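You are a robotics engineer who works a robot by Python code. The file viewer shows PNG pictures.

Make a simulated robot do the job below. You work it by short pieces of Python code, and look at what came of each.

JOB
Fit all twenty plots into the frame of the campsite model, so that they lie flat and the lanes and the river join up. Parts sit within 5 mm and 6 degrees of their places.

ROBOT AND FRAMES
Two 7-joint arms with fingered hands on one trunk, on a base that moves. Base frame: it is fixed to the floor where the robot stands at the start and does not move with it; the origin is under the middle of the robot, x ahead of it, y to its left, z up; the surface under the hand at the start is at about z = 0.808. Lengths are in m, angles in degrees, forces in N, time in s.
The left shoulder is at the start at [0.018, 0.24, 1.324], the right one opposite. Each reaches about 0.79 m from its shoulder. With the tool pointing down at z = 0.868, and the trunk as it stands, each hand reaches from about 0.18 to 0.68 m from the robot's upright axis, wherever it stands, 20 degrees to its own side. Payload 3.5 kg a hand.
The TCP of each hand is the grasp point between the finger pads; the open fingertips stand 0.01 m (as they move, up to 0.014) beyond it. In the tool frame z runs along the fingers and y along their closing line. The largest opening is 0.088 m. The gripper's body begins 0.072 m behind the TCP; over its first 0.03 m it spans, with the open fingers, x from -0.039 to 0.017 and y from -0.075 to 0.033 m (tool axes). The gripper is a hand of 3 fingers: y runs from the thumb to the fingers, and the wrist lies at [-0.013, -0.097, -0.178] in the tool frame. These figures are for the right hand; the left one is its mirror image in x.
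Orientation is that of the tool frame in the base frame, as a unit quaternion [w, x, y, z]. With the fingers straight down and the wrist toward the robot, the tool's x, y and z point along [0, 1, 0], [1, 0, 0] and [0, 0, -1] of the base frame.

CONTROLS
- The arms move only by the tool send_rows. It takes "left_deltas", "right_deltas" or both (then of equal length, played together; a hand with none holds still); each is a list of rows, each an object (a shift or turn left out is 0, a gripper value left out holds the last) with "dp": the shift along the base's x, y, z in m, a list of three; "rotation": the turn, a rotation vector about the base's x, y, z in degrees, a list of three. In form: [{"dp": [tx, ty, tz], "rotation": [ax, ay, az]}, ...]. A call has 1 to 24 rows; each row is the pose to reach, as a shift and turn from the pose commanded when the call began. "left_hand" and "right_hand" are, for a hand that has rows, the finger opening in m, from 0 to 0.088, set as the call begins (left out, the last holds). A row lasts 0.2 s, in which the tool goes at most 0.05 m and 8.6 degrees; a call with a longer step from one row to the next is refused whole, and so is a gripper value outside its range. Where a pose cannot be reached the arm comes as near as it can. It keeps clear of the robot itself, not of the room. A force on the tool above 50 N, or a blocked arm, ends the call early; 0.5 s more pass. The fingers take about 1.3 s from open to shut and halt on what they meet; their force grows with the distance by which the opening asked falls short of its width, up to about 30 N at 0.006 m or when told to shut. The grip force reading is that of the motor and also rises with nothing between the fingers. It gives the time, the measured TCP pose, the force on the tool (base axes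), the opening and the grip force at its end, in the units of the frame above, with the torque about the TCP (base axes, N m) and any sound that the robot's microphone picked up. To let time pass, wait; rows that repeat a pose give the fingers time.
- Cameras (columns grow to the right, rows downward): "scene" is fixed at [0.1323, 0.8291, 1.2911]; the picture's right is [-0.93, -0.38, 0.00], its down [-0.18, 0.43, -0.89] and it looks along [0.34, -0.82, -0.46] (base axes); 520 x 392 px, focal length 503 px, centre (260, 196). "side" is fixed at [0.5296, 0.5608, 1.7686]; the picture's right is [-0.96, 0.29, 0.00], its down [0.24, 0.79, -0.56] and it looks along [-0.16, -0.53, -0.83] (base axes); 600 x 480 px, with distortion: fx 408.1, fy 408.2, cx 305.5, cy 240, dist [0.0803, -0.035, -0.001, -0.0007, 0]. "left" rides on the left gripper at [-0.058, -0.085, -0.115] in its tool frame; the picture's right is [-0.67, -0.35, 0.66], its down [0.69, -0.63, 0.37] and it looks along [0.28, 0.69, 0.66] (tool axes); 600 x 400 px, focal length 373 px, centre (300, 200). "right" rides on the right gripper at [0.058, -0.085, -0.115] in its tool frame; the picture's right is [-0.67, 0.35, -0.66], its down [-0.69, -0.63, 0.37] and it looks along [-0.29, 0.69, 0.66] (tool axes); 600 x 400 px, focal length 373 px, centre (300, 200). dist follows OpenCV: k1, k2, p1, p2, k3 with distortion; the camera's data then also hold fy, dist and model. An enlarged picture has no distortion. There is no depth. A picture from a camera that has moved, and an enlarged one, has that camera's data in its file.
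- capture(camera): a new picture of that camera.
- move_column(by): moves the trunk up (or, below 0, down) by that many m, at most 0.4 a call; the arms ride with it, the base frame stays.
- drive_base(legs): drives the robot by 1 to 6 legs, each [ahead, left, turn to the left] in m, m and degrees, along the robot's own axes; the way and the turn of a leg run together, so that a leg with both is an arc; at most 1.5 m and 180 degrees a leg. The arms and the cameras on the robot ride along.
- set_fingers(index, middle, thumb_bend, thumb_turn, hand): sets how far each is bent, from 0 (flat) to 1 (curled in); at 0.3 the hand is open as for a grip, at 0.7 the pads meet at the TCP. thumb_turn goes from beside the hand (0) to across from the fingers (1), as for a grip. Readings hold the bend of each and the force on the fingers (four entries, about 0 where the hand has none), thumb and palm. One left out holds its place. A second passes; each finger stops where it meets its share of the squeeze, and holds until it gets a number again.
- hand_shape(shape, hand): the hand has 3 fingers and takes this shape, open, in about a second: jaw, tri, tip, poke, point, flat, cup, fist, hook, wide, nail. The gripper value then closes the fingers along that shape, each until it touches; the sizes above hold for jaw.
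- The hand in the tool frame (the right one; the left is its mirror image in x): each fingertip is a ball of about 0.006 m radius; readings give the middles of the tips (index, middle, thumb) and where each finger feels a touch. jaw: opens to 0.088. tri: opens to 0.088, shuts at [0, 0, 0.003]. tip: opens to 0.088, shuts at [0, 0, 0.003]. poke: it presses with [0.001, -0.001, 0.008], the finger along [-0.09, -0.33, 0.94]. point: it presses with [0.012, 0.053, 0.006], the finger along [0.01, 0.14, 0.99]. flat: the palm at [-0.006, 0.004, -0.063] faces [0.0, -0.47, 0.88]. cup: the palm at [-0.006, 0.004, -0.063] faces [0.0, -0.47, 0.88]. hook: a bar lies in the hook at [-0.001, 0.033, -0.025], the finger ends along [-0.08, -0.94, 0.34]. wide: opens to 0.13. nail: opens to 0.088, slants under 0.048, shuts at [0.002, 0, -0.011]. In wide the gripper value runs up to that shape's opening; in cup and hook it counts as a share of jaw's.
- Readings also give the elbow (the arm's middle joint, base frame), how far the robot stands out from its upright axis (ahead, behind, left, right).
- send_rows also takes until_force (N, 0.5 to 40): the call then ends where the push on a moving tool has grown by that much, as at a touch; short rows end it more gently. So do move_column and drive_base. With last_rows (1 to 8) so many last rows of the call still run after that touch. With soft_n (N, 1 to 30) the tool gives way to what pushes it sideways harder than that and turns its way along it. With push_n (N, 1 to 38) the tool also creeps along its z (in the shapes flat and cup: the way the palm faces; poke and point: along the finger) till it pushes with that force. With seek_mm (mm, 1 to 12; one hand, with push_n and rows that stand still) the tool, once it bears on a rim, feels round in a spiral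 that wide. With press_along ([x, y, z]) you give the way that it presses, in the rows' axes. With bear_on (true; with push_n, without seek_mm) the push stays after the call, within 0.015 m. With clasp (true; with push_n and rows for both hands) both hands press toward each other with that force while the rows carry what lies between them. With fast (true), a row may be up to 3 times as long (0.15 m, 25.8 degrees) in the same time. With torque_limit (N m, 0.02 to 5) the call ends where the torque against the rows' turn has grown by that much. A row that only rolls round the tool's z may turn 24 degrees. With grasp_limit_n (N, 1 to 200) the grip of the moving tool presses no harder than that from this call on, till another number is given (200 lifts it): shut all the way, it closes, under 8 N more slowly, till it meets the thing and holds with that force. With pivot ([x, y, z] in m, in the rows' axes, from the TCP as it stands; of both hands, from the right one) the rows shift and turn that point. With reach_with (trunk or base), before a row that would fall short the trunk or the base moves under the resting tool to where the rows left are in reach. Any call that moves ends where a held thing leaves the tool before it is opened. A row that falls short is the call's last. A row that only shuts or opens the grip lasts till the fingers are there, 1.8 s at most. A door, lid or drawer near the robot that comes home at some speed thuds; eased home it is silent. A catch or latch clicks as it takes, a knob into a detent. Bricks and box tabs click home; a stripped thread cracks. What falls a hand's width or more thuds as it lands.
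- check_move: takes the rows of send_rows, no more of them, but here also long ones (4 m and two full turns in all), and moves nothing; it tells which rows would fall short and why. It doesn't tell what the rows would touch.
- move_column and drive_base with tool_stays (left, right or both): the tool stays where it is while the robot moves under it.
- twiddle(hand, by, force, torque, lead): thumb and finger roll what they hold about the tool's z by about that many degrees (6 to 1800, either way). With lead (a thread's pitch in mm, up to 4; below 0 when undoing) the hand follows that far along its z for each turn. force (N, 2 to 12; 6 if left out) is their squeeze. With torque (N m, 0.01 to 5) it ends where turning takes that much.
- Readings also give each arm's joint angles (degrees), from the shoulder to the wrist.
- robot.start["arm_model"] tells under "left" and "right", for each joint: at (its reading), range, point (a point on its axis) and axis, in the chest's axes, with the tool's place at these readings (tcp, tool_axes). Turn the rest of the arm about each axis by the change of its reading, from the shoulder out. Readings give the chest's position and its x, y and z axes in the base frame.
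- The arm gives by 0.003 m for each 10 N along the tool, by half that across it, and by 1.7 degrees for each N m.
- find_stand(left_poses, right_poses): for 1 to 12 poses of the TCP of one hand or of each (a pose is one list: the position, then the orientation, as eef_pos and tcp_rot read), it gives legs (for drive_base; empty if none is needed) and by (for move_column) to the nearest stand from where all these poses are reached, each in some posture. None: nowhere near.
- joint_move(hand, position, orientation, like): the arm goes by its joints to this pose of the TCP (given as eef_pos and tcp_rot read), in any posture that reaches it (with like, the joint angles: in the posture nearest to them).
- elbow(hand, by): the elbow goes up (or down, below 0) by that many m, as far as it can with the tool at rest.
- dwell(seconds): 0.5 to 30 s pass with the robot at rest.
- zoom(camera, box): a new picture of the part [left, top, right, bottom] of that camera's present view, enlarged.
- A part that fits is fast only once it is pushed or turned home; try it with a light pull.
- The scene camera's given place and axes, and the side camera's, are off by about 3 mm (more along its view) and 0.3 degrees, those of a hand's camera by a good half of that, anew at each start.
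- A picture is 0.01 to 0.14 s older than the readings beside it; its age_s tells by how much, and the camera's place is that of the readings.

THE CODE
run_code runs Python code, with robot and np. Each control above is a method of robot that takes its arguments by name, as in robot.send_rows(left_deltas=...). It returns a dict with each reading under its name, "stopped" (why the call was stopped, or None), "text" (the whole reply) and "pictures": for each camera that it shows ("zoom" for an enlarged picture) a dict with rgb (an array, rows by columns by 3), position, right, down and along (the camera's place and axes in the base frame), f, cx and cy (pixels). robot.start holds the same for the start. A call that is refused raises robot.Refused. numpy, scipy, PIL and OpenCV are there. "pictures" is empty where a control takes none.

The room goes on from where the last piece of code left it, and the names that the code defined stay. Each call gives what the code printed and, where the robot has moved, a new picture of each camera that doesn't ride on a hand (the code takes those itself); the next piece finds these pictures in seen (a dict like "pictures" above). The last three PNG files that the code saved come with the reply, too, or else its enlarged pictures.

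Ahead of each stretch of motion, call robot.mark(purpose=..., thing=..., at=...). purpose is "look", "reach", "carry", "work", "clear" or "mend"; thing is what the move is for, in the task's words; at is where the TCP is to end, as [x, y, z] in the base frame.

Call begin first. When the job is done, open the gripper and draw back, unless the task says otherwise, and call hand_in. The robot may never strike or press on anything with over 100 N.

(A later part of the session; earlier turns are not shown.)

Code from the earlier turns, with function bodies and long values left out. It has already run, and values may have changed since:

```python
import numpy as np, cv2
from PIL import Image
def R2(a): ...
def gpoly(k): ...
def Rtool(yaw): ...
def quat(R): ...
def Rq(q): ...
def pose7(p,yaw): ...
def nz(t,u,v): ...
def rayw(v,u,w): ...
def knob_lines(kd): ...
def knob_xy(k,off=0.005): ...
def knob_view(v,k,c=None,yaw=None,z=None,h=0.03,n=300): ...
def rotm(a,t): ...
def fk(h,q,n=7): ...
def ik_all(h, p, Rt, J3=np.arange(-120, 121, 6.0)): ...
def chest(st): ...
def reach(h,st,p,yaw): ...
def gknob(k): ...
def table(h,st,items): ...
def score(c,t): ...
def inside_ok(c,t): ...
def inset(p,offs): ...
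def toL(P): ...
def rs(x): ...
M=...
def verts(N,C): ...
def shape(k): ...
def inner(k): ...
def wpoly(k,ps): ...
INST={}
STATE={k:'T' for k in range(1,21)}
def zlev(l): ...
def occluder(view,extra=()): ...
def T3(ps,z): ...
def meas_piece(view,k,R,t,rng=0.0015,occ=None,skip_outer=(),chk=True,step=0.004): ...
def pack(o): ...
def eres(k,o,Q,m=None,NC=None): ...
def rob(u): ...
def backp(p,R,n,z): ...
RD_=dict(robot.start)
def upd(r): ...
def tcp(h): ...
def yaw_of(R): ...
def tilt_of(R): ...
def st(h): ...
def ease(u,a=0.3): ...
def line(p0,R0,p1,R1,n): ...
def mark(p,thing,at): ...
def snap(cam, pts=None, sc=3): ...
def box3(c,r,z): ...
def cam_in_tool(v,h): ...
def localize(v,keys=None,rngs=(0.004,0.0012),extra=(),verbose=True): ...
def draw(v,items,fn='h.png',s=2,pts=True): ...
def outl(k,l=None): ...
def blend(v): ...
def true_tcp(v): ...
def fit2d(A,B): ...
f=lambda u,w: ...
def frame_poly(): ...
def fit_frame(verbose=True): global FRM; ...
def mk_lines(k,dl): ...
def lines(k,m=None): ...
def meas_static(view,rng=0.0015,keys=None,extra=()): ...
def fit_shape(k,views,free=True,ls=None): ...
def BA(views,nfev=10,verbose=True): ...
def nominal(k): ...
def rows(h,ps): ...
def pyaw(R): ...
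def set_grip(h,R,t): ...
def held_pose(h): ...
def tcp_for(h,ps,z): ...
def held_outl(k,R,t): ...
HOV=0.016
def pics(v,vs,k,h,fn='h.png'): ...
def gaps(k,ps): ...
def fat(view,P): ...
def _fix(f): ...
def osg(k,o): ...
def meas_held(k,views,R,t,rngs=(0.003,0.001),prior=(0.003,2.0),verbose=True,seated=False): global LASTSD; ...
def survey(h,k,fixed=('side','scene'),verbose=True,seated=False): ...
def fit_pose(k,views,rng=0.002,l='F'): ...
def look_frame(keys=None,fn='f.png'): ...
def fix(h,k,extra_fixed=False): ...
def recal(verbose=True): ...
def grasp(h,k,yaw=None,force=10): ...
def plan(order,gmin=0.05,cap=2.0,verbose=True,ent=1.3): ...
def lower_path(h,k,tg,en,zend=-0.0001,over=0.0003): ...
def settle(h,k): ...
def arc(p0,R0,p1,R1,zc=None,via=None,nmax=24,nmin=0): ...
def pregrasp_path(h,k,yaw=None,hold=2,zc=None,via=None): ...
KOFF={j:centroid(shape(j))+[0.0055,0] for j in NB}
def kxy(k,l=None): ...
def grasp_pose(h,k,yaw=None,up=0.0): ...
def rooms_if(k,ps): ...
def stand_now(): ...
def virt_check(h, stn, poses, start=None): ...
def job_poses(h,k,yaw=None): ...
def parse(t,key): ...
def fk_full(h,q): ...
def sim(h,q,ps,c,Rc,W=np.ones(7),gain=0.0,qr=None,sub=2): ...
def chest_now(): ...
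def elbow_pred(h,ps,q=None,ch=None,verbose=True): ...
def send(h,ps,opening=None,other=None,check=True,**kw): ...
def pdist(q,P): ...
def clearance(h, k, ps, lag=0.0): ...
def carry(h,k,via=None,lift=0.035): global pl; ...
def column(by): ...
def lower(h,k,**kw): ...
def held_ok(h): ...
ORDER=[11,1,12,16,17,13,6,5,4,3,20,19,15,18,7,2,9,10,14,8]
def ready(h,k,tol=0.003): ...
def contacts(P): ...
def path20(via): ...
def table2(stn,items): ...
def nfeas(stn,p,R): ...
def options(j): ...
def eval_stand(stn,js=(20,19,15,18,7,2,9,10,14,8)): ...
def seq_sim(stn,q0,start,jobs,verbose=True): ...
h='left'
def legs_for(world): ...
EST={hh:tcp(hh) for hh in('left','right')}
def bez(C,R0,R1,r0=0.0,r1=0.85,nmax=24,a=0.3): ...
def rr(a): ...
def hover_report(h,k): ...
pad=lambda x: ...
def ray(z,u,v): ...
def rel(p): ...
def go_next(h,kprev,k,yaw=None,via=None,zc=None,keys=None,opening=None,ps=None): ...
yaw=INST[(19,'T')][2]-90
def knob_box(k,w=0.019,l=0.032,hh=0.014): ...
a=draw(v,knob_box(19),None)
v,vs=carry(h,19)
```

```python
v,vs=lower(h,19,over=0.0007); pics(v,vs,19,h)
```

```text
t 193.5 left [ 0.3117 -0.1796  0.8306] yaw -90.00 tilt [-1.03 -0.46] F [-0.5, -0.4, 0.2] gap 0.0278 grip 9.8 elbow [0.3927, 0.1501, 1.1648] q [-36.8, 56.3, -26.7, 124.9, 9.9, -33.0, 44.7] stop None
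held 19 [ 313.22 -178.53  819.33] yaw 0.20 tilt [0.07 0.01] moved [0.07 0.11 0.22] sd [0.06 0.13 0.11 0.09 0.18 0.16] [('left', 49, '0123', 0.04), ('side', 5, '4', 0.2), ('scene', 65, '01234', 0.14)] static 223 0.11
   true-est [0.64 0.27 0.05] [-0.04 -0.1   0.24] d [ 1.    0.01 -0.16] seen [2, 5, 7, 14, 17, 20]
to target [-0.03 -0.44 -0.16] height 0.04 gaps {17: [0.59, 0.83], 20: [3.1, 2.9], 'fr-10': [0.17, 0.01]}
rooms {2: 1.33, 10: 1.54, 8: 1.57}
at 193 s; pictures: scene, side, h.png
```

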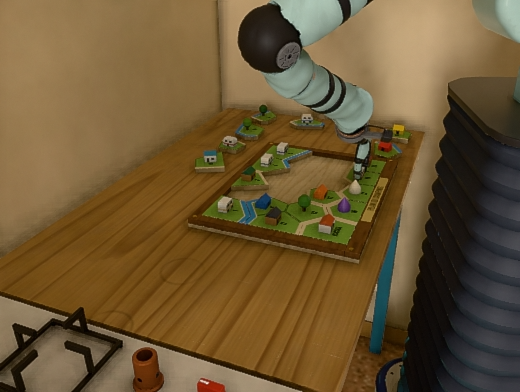

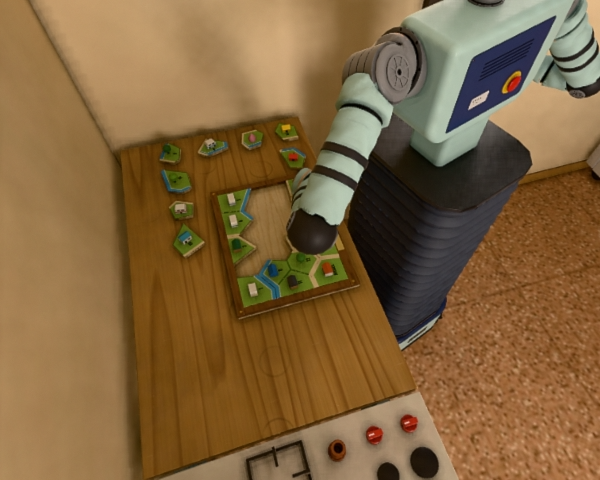

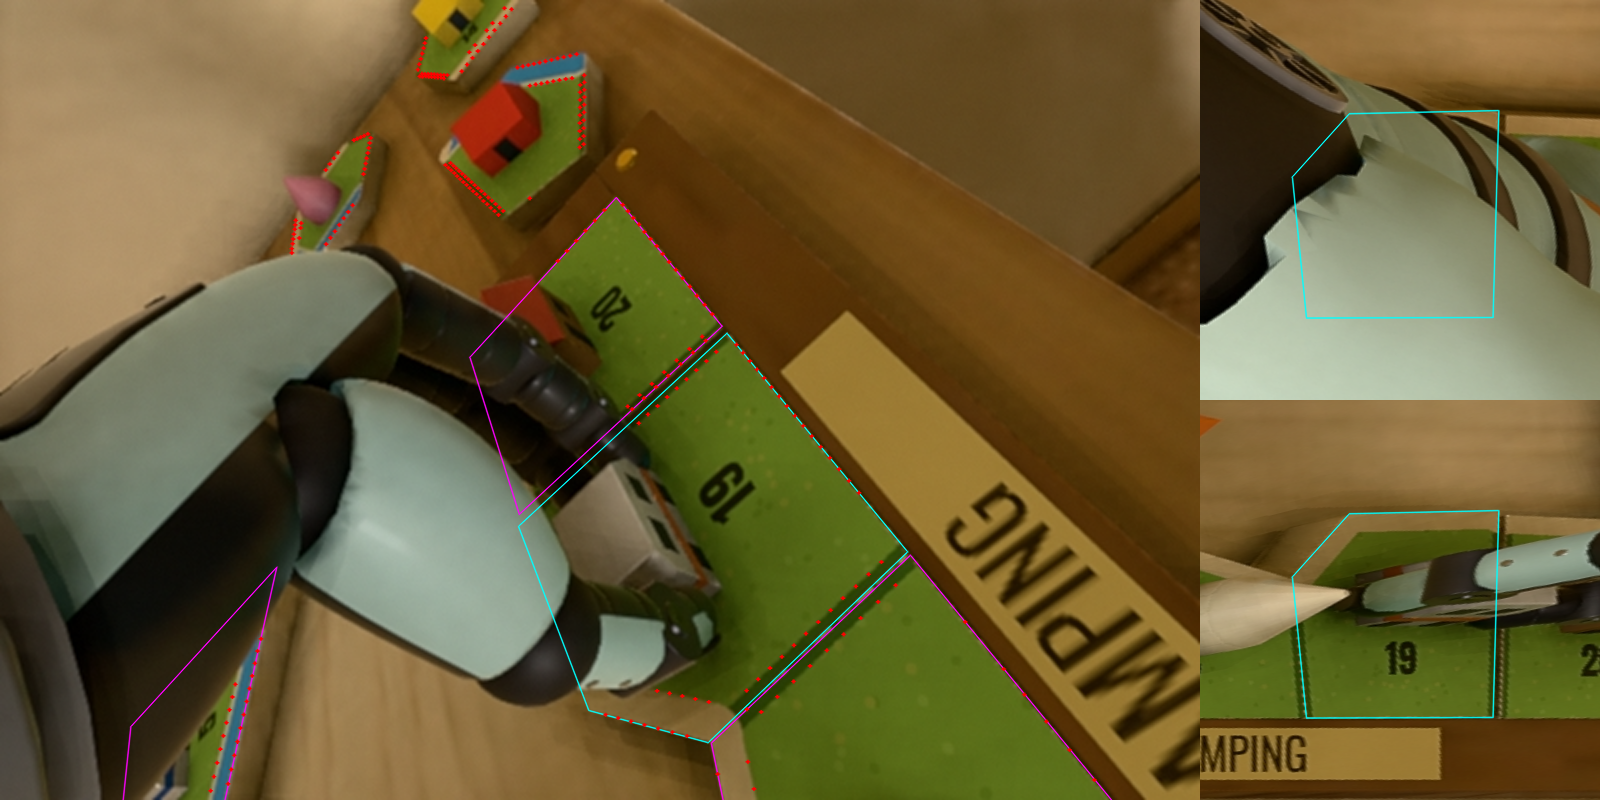

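```python
k=15; yaw=None
v=go_next(h,19,15,opening=0.043)
```

```text
elbow pred left end [0.5  0.05 1.27] q [-10  88 -46  79  33   6  60] min y 0.047 min z over table 1.162
t 198.6 left [ 0.6648 -0.1567  0.8587] yaw -59.87 tilt [ 0.14 -0.08] F [-0.2, 0.4, -0.1] gap 0.0414 grip 0.0 elbow [0.4971, 0.0479, 1.2698] q [-11.7, 87.7, -44.0, 79.5, 35.1, 6.1, 57.6] stop None
frame check  19:[-0.12 -0.03 -0.1 ] n116 r0.10
{17: [0.7, 0.87], 20: [3.0, 2.99], 'fr-10': [-0.0, -0.05]}
fix true-est [ 0.5   0.39 -0.76] [-0.18 -0.05  0.1 ] d [ 0.16  0.4  -1.44] {10: (41, 0.13), 15: (68, 0.03), 18: (66, 0.09)}
at 199 s; pictures: scene, side, h.png
```

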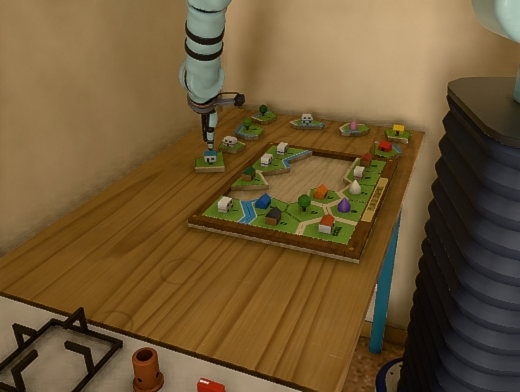

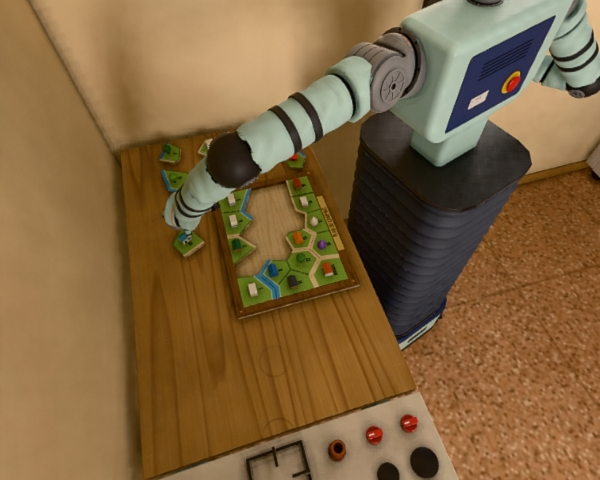

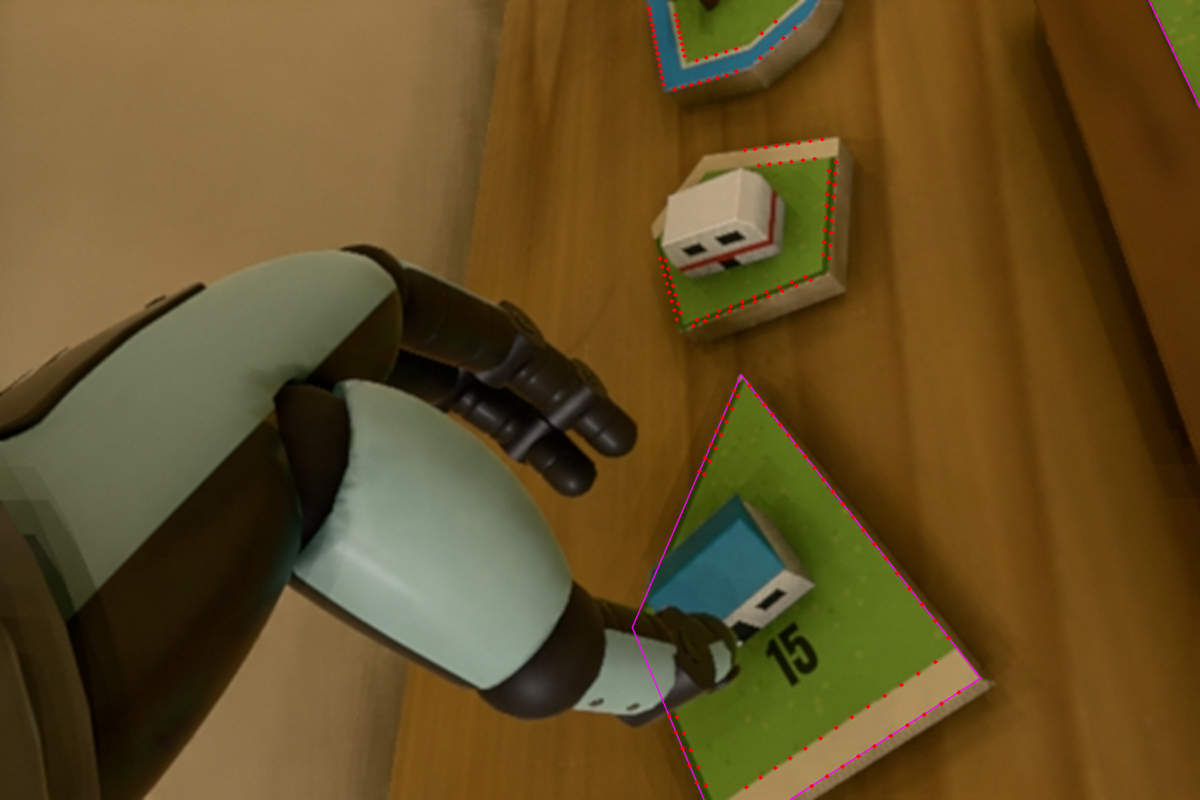

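```python
v,vs=grasp(h,15); assert held_ok(h); pics(v,vs,15,h)
pl=plan(ORDER); p1,R1=tcp_for(h,pl[15][1],M['ZA']+HOV); ps=arc(*EST[h],p1,R1,zc=p1[2]+0.035); print(len(ps),clearance(h,15,ps))
print(robot.check_move(left_deltas=rows(h,ps))['text']); y,z,o=elbow_pred(h,ps); print(o[::3].round(2))
```

```text
t 200.4 left [ 0.661  -0.1558  0.8251] yaw -59.87 tilt [ 0.14 -0.08] F [0.4, -0.2, 0.1] gap 0.0414 grip 0.0 elbow [0.4957, 0.0403, 1.2388] q [-7.3, 81.7, -48.0, 73.2, 32.7, 7.3, 56.5] stop None
t 201.9 left [ 0.6612 -0.1558  0.825 ] yaw -59.87 tilt [ 0.14 -0.08] F [-0.4, -0.1, -0.2] gap 0.0182 grip 10.0 elbow [0.4957, 0.0403, 1.2388] q [-7.3, 81.7, -48.1, 73.1, 32.7, 7.3, 56.5] stop None
   fingers [5.0, 2.1, 0.0, 0.0, 7.2, 0.0] tips [[-5.4, 13.3, 3.4], [8.7, 14.2, 3.0], [0.7, -17.0, 1.3]] touch [[-0.0055, 0.0093, 0.0031], [0.0089, 0.0085, 0.0036], [0.0002, -0.0134, 0.0018]]
held 15 [ 663.67 -152.98  811.5 ] yaw -60.72 tilt [0.11 0.01] moved [-0.08  2.01 -0.85] sd [0.06 0.09 0.08 0.08 0.12 0.08] [('left', 83, '0123', 0.02), ('side', 89, '0123', 0.08), ('scene', 91, '0123', 0.08)] static 75 0.10
   true-est [-1.32  0.1   0.81] [-0.21 -0.04  0.15] d [ 0.13 -0.22  0.11] seen [10, 18]
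15 target [-1.05 -0.98 -0.  ] entry [2.76 1.25 0.  ] room 2.00 {'fr0-1': [0.12, 0.05], 20: [0.05, 0.12], 19: [0.29], 5: [13.11]}
room {15: 2.0, 18: 2.0, 7: 2.0, 2: 1.33, 9: 2.0, 10: 1.55, 14: 2.0, 8: 1.58}
15 (np.float64(0.014142825602755312), 20)
every row is in reach
left fingertips at the last pose, as now bent (base frame): [[0.404, -0.259, 0.846], [0.405, -0.245, 0.846], [0.374, -0.254, 0.847]]
   elbow pred left end [0.28 0.04 1.02] q [ -17   20  -15  119   16 -117  126] min y 0.043 min z over table 1.022
[[  -8.29   83.19  -47.12   74.85   33.34    6.82   56.8     0.5     0.05    1.25]
 [ -29.49   84.91  -18.24   91.73   39.29  -10.94   60.08    0.49    0.09    1.27]
 [ -31.3    59.13   -2.33  115.43   30.93  -63.12   88.65    0.42    0.13    1.17]
 [ -20.59   31.21   -9.18  125.78   24.89 -109.77  114.56    0.33    0.08    1.05]
 [ -17.11   18.37  -13.69  122.01   17.22 -120.29  124.39    0.28    0.04    1.02]]
at 202 s; pictures: scene, side, h.png
```

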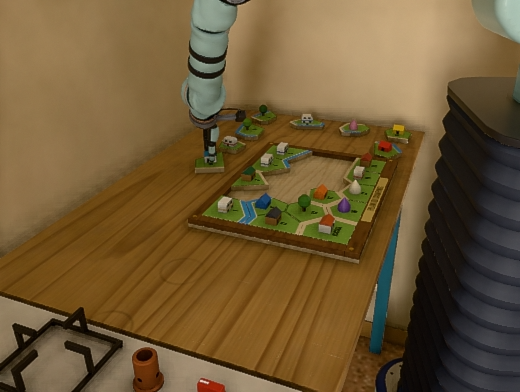

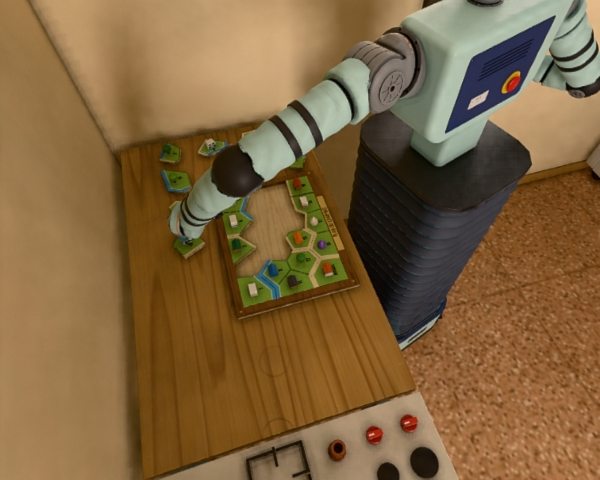

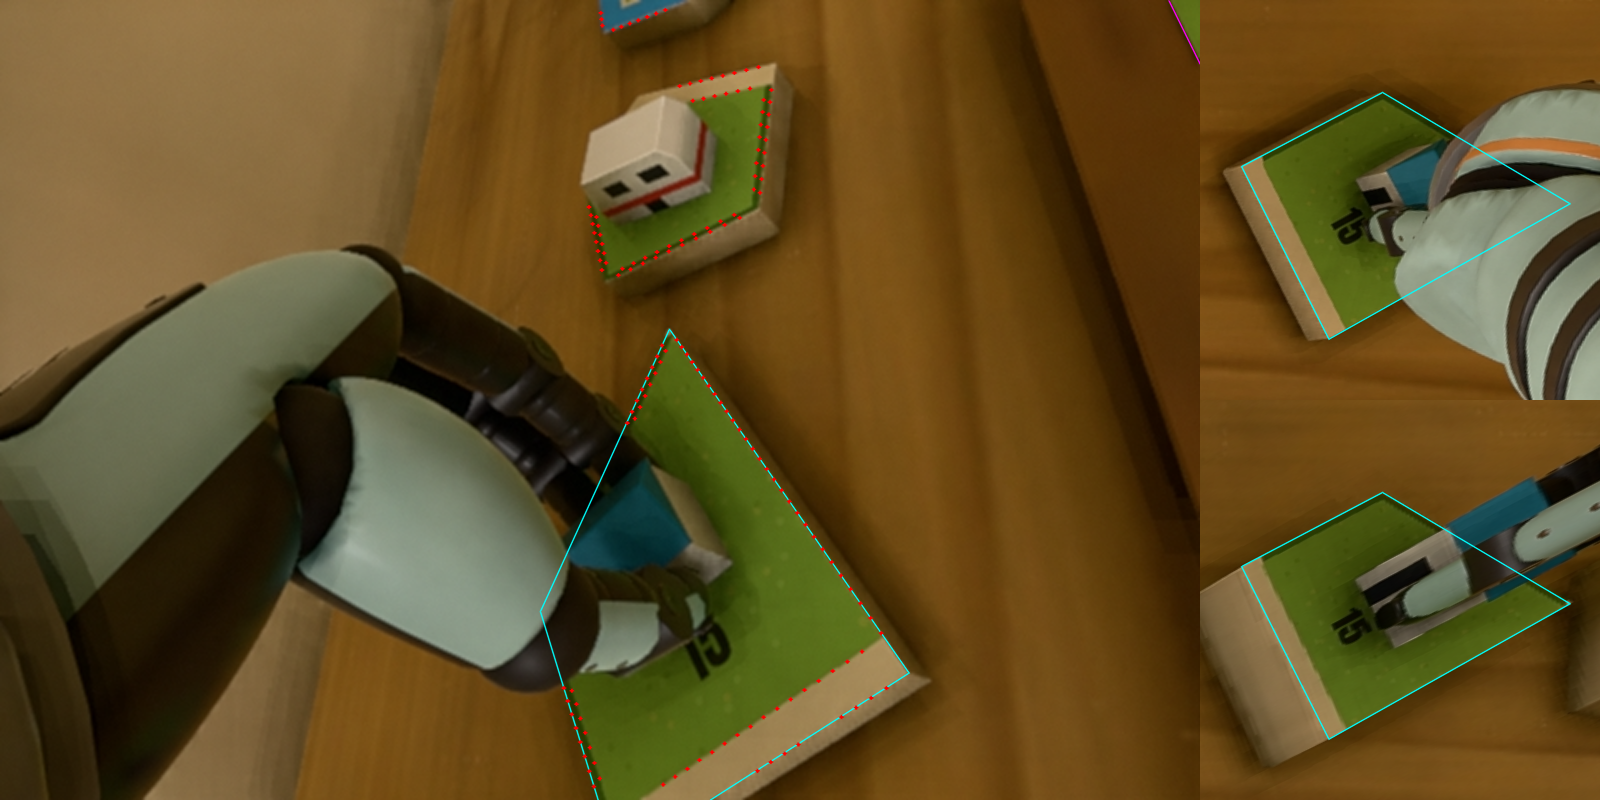

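```python
v,vs=carry(h,15); print(ready(h,15)); pics(v,vs,15,h)
```

```text
15 target [-1.05 -0.98 -0.  ] entry [2.76 1.25 0.  ] room 2.00 {'fr0-1': [0.12, 0.05], 20: [0.05, 0.12], 19: [0.29], 5: [13.11]}
room {15: 2.0, 18: 2.0, 7: 2.0, 2: 1.33, 9: 2.0, 10: 1.55, 14: 2.0, 8: 1.58}
   lift 0.035 clearance 14.1 mm to 20 15 rows
   elbow pred left end [0.28 0.04 1.02] q [ -17   20  -15  119   16 -117  126] min y 0.043 min z over table 1.022
t 206.0 left [ 0.3907 -0.2538  0.8502] yaw 0.65 tilt [0.16 0.16] F [0.8, -0.1, -0.7] gap 0.0181 grip 10.3 elbow [0.2901, 0.0452, 1.0269] q [-16.7, 21.8, -16.5, 119.4, 18.0, -118.0, 127.8] stop None
held 15 [ 388.77 -251.22  835.11] yaw -0.86 tilt [-0.03 -0.2 ] moved [ 0.03  0.01 -0.03] sd [0.04 0.1  0.07 0.09 0.09 0.07] [('left', 84, '0123', 0.06), ('side', 108, '0123', 0.04), ('scene', 112, '0123', 0.04)] static 131 0.14
   true-est [-0.14 -0.53  0.35] [-0.03 -0.   -0.37] d [ 0.31  0.22 -0.58] seen [3, 5, 6, 18]
to entry [-0.14  0.36] 0.9 height 15.81
True
at 206 s; pictures: scene, side, h.png
```

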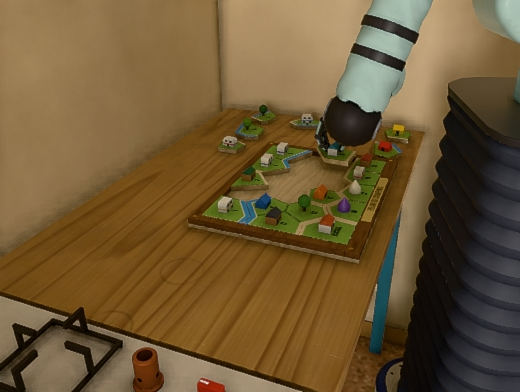

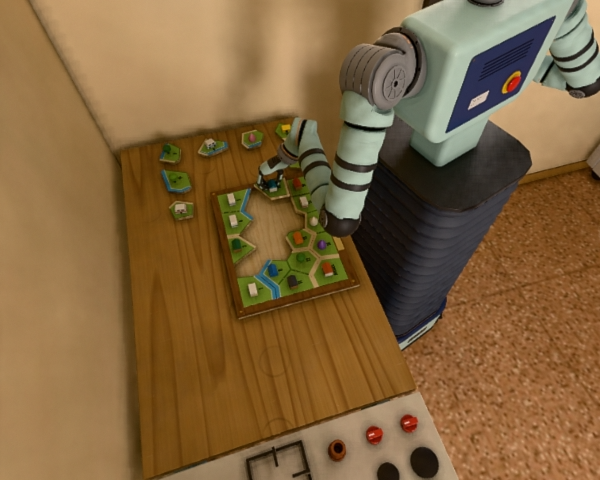

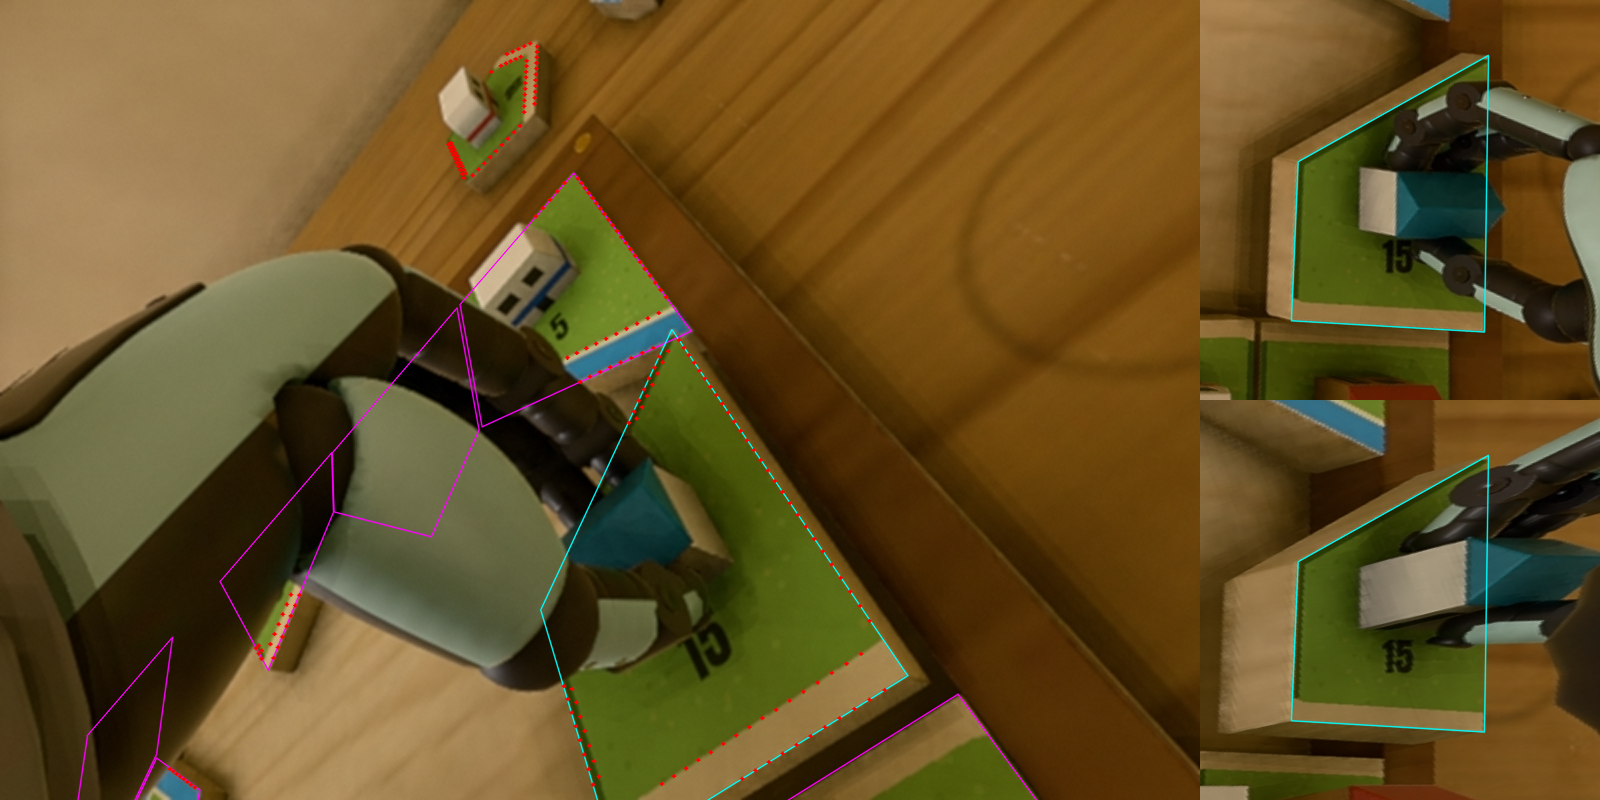

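```python
v,vs=lower(h,15,over=0.0005); pics(v,vs,15,h)
```

```text
t 207.7 left [ 0.3885 -0.255   0.8337] yaw 1.46 tilt [0.16 0.  ] F [0.0, 0.6, 0.4] gap 0.0178 grip 9.8 elbow [0.2918, 0.0432, 1.0265] q [-16.1, 22.1, -18.0, 116.3, 17.0, -115.8, 129.7] stop None
held 15 [ 386.22 -252.17  819.62] yaw 0.32 tilt [0.5  0.26] moved [-0.32 -0.11  0.68] sd [0.05 0.1  0.07 0.09 0.09 0.07] [('left', 71, '0123', 0.03), ('side', 79, '0123', 0.07), ('scene', 98, '0123', 0.05)] static 116 0.12
   true-est [1.01 0.32 0.11] [ 0.14  0.13 -0.13] d [ 0.23 -0.1  -0.57] seen [5, 18, 20]
to target [-0.35  0.06 -0.28] height 0.32 gaps {'fr0-1': [0.31, -0.24], 20: [0.56, 0.31], 19: [0.61], 5: [12.6]}
rooms {2: 1.33, 10: 1.37, 8: 1.58}
at 208 s; pictures: scene, side, h.png
```

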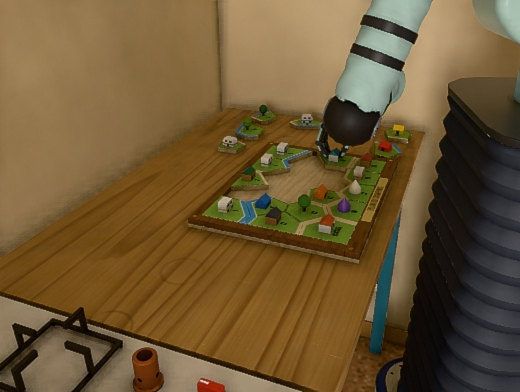

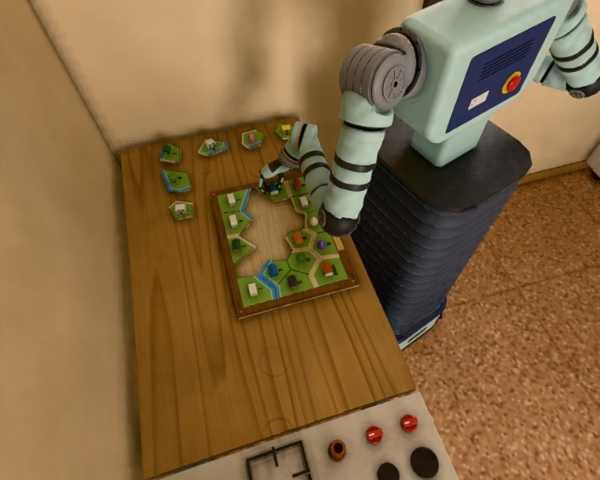

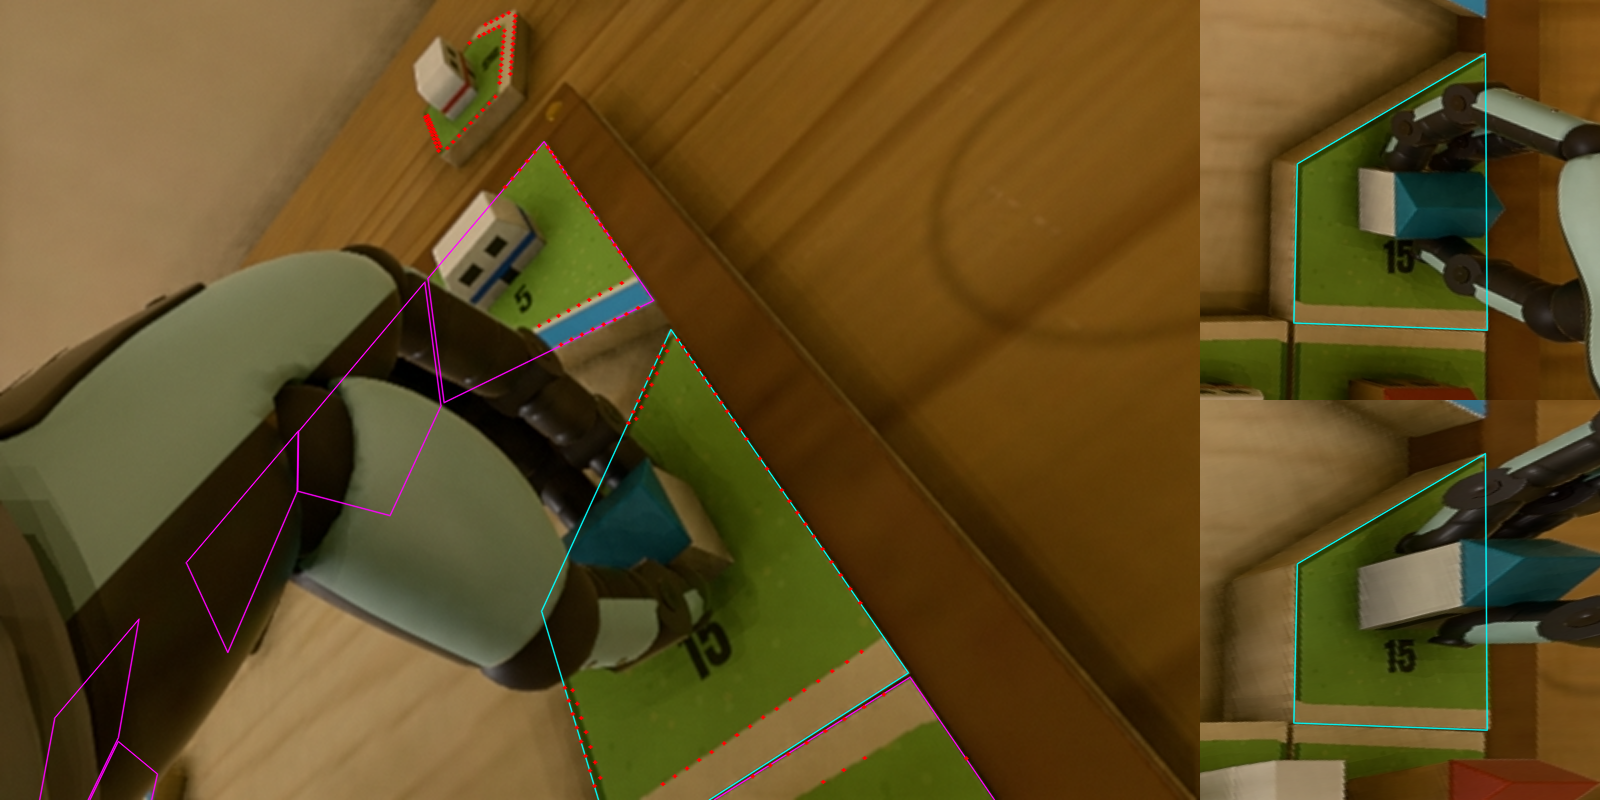

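```python
k=18; yaw=INST[(18,'T')][2]-90; print(yaw,KOFF[18]); 
v=go_next(h,15,18,yaw=yaw,opening=0.050)
a=draw(v,knob_box(18,0.018,0.030),None); Image.fromarray(cv2.resize(a[420:760,560:960],None,fx=2,fy=2,interpolation=cv2.INTER_CUBIC)).save('z.png')
```

```text
-9.048179716594504 [-0.0001 -0.0005]
   elbow pred left end [0.44 0.01 1.11] q [ -3  50  -2  82  36 -74  89] min y 0.009 min z over table 1.022
t 213.1 left [ 0.6615 -0.2648  0.8595] yaw -8.76 tilt [-0.07  0.09] F [-0.3, -0.5, -0.3] gap 0.0496 grip 0.1 elbow [0.435, 0.0084, 1.1055] q [-3.5, 49.2, -1.2, 83.5, 36.1, -74.9, 89.7] stop None
frame check  15:[-0.29 -0.4  -0.12] n77 r0.06
{'fr0-1': [-0.2, -0.54], 20: [0.29, 0.12], 19: [0.67], 5: [12.97]}
fix true-est [-1.26 -0.11 -0.4 ] [0.09 0.09 0.33] d [0.12 0.3  0.63] {10: (35, 0.07), 18: (44, 0.04)}
at 213 s; pictures: scene, side, h.png, z.png
```

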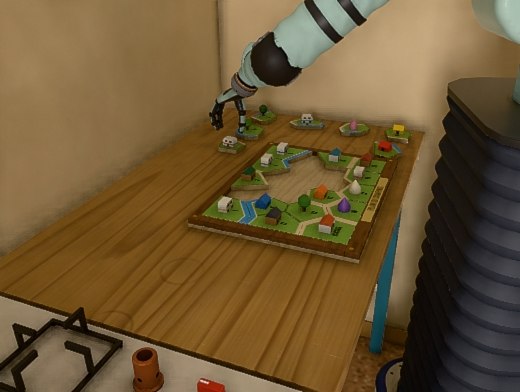

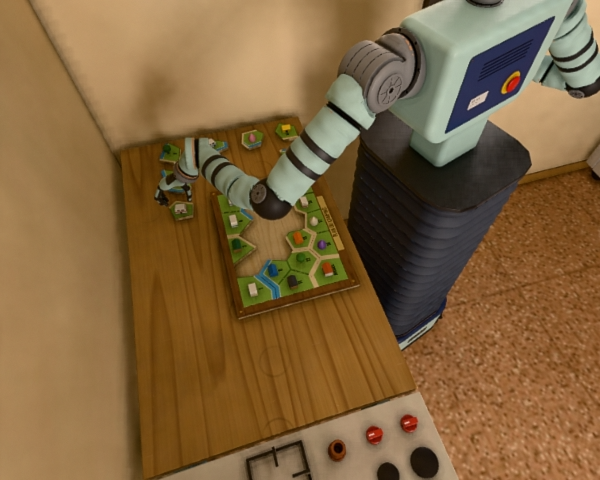

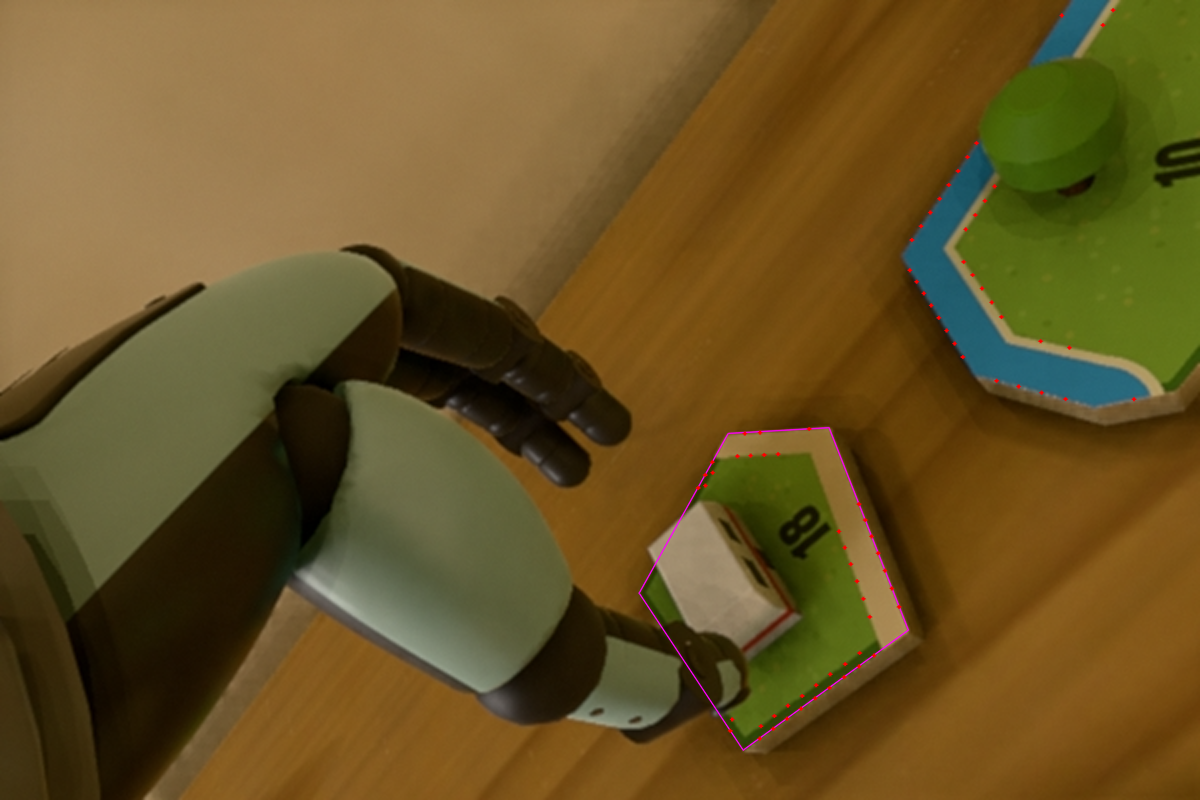

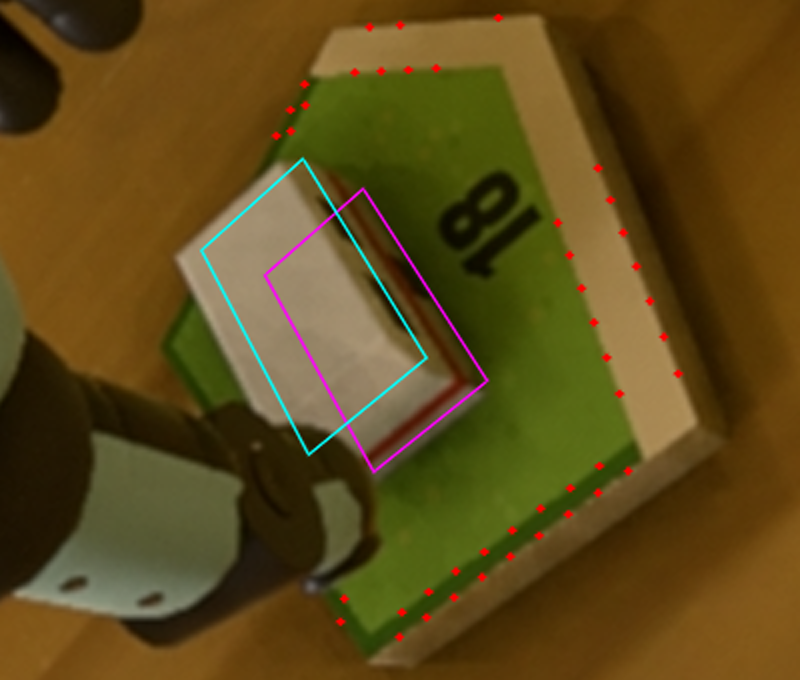

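```python
KOFF[18]=np.array([0.0003,0.0])
v,vs=grasp(h,18,yaw); assert held_ok(h)
R,t=held_pose(h); assert np.abs(np.degrees(R[:2,2])).max()<2 and min(RD_['left_finger forces'][:2])>1
v,vs=carry(h,18); print(ready(h,18)); pics(v,vs,18,h)
```

```text
t 214.1 left [ 0.6631 -0.2645  0.8246] yaw -9.24 tilt [-0.15  0.17] F [-1.0, 0.4, 0.4] gap 0.0496 grip 0.0 elbow [0.429, -0.0024, 1.0934] q [-1.4, 46.8, -4.0, 76.3, 31.5, -67.5, 87.7] stop None
t 215.8 left [ 0.6634 -0.2644  0.8241] yaw -9.24 tilt [-0.15  0.17] F [0.5, -0.2, 1.0] gap 0.0274 grip 9.9 elbow [0.429, -0.0024, 1.0934] q [-1.4, 46.8, -4.0, 76.1, 31.4, -67.4, 87.7] stop None
   fingers [5.5, 3.7, 0.1, 0.0, 9.3, 0.0] tips [[-5.6, 17.9, 3.2], [10.3, 17.4, 2.8], [0.0, -21.8, 1.3]] touch [[-0.0046, 0.0143, 0.0026], [0.0086, 0.0138, 0.0035], [-0.0004, -0.0178, 0.0018]]
held 18 [ 661.77 -261.56  811.72] yaw 82.54 tilt [ 0.36 -0.29] moved [-1.73  1.17  0.51] sd [0.08 0.15 0.14 0.24 0.24 0.29] [('left', 31, '234', 0.05), ('side', 58, '034', 0.06), ('scene', 47, '0234', 0.06)] static 28 0.13
   true-est [ 0.34 -0.71 -0.19] [ 0.09  0.16 -0.17] d [ 0.52 -0.13 -0.13] seen [10]
18 target [-1.03  0.61 -0.  ] entry [ 2.48 -0.56  0.  ] room 2.00 {13: [1.27, 1.17], 17: [0.05, 0.32], 19: [0.05, 0.12]}
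room {18: 2.0, 7: 2.0, 2: 1.33, 9: 2.0, 10: 1.56, 14: 2.0, 8: 1.58}
   lift 0.035 clearance 15.2 mm to 17 19 rows
   elbow pred left end [0.41 0.18 1.23] q [-49  65 -17 123  12 -17  38] min y 0.000 min z over table 1.096
t 219.9 left [ 0.3609 -0.1242  0.8474] yaw -91.72 tilt [-0.47 -0.45] F [-0.9, 0.0, 0.9] gap 0.0263 grip 10.0 elbow [0.4103, 0.1717, 1.2286] q [-49.7, 65.2, -16.1, 123.2, 10.9, -16.4, 38.6] stop None
held 18 [ 364.07 -122.03  836.26] yaw -1.88 tilt [ 0.4  -0.21] moved [0.03 0.42 0.73] sd [0.06 0.11 0.1  0.15 0.18 0.17] [('left', 68, '01234', 0.08), ('scene', 88, '1234', 0.07)] static 310 0.08
   true-est [0.14 1.01 0.32] [-0.32  0.36 -0.01] d [ 0.16  0.24 -0.17] seen [2, 4, 5, 7, 9, 13, 14, 15, 16, 17, 19, 20]
to entry [-0.08 -1.35] 1.91 height 16.96
True
at 220 s; pictures: scene, side, h.png
```

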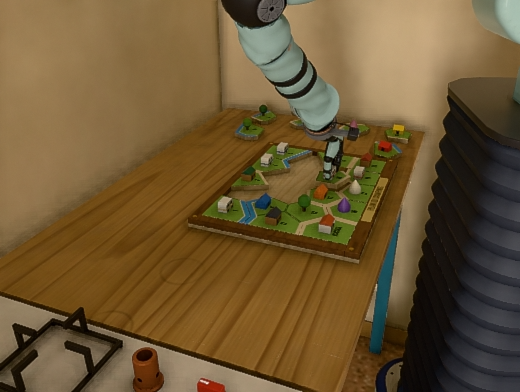

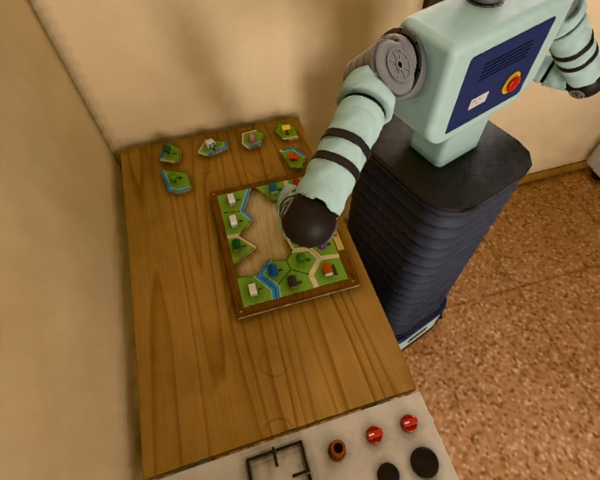

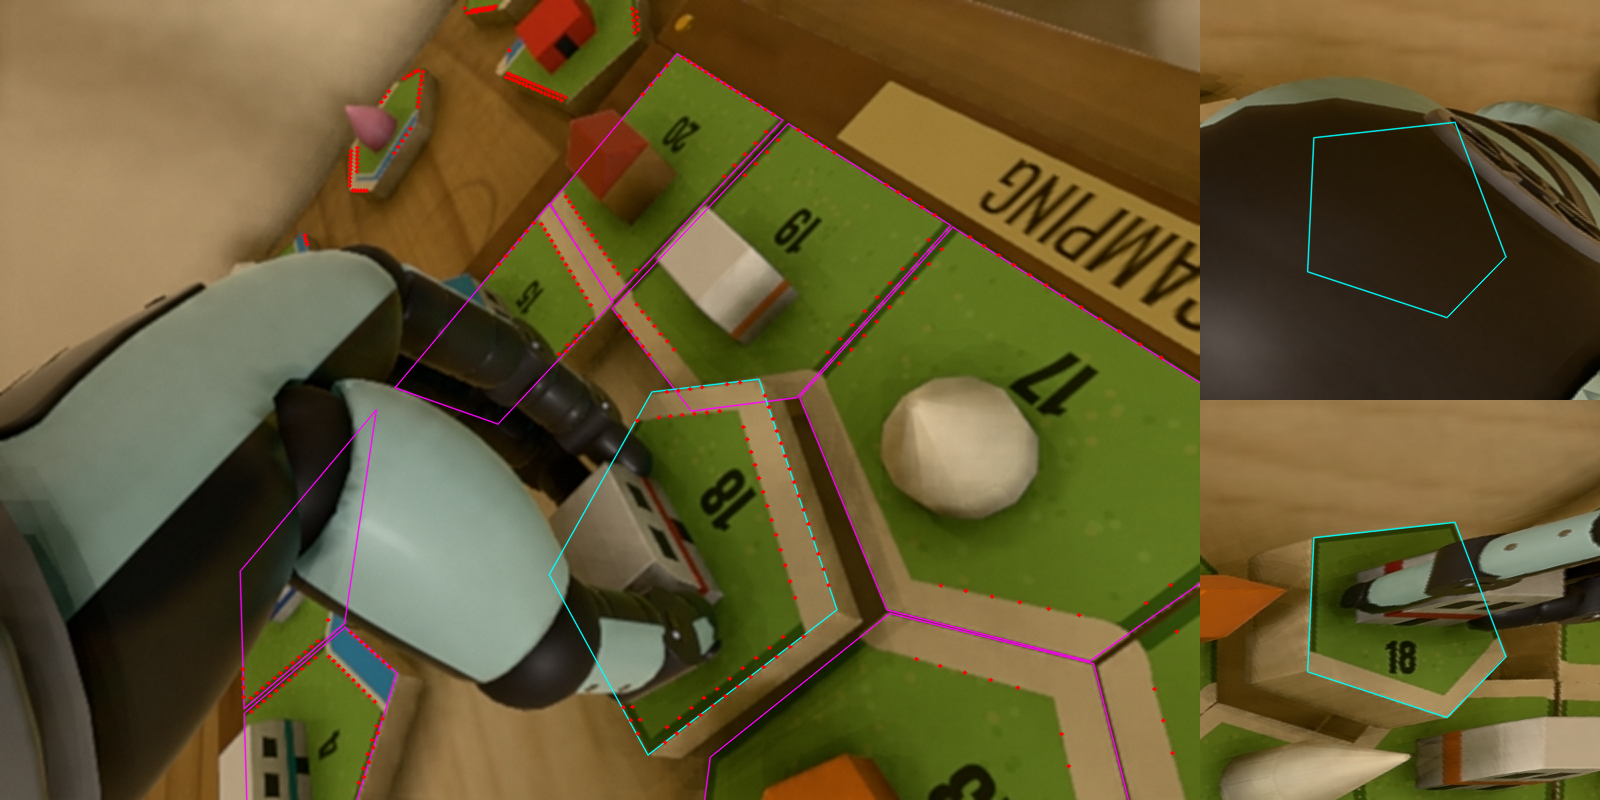

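```python
print(kxy(13),kxy(17),kxy(19))
v,vs=lower(h,18,over=0.0005); pics(v,vs,18,h)
```

```text
[ 0.3645 -0.0586] [ 0.3051 -0.1036] [ 0.3131 -0.1786]
t 221.9 left [ 0.3583 -0.1249  0.8316] yaw -89.88 tilt [-0.23 -0.46] F [1.2, -1.8, 0.1] gap 0.0263 grip 10.5 elbow [0.3974, 0.1766, 1.2121] q [-47.9, 61.1, -17.7, 120.8, 9.8, -17.5, 37.9] stop None
held 18 [ 361.38 -122.92  819.44] yaw 0.52 tilt [ 0.01 -0.05] moved [ 0.28 -0.3  -0.4 ] sd [0.07 0.12 0.14 0.19 0.28 0.21] [('left', 35, '01234', 0.07), ('side', 10, '04', 0.03), ('scene', 33, '1234', 0.07)] static 316 0.08
   true-est [0.14 0.05 0.67] [ 0.22  0.11 -0.08] d [0.58 0.29 0.3 ] seen [2, 4, 5, 7, 9, 13, 15, 16, 17, 19, 20]
to target [ 0.13  0.11 -0.49] height 0.15 gaps {13: [1.21, 1.5], 17: [-0.23, 0.47], 19: [-0.02, -0.2]}
rooms {2: 1.33, 10: 1.55, 8: 1.57}
at 222 s; pictures: scene, side, h.png
```

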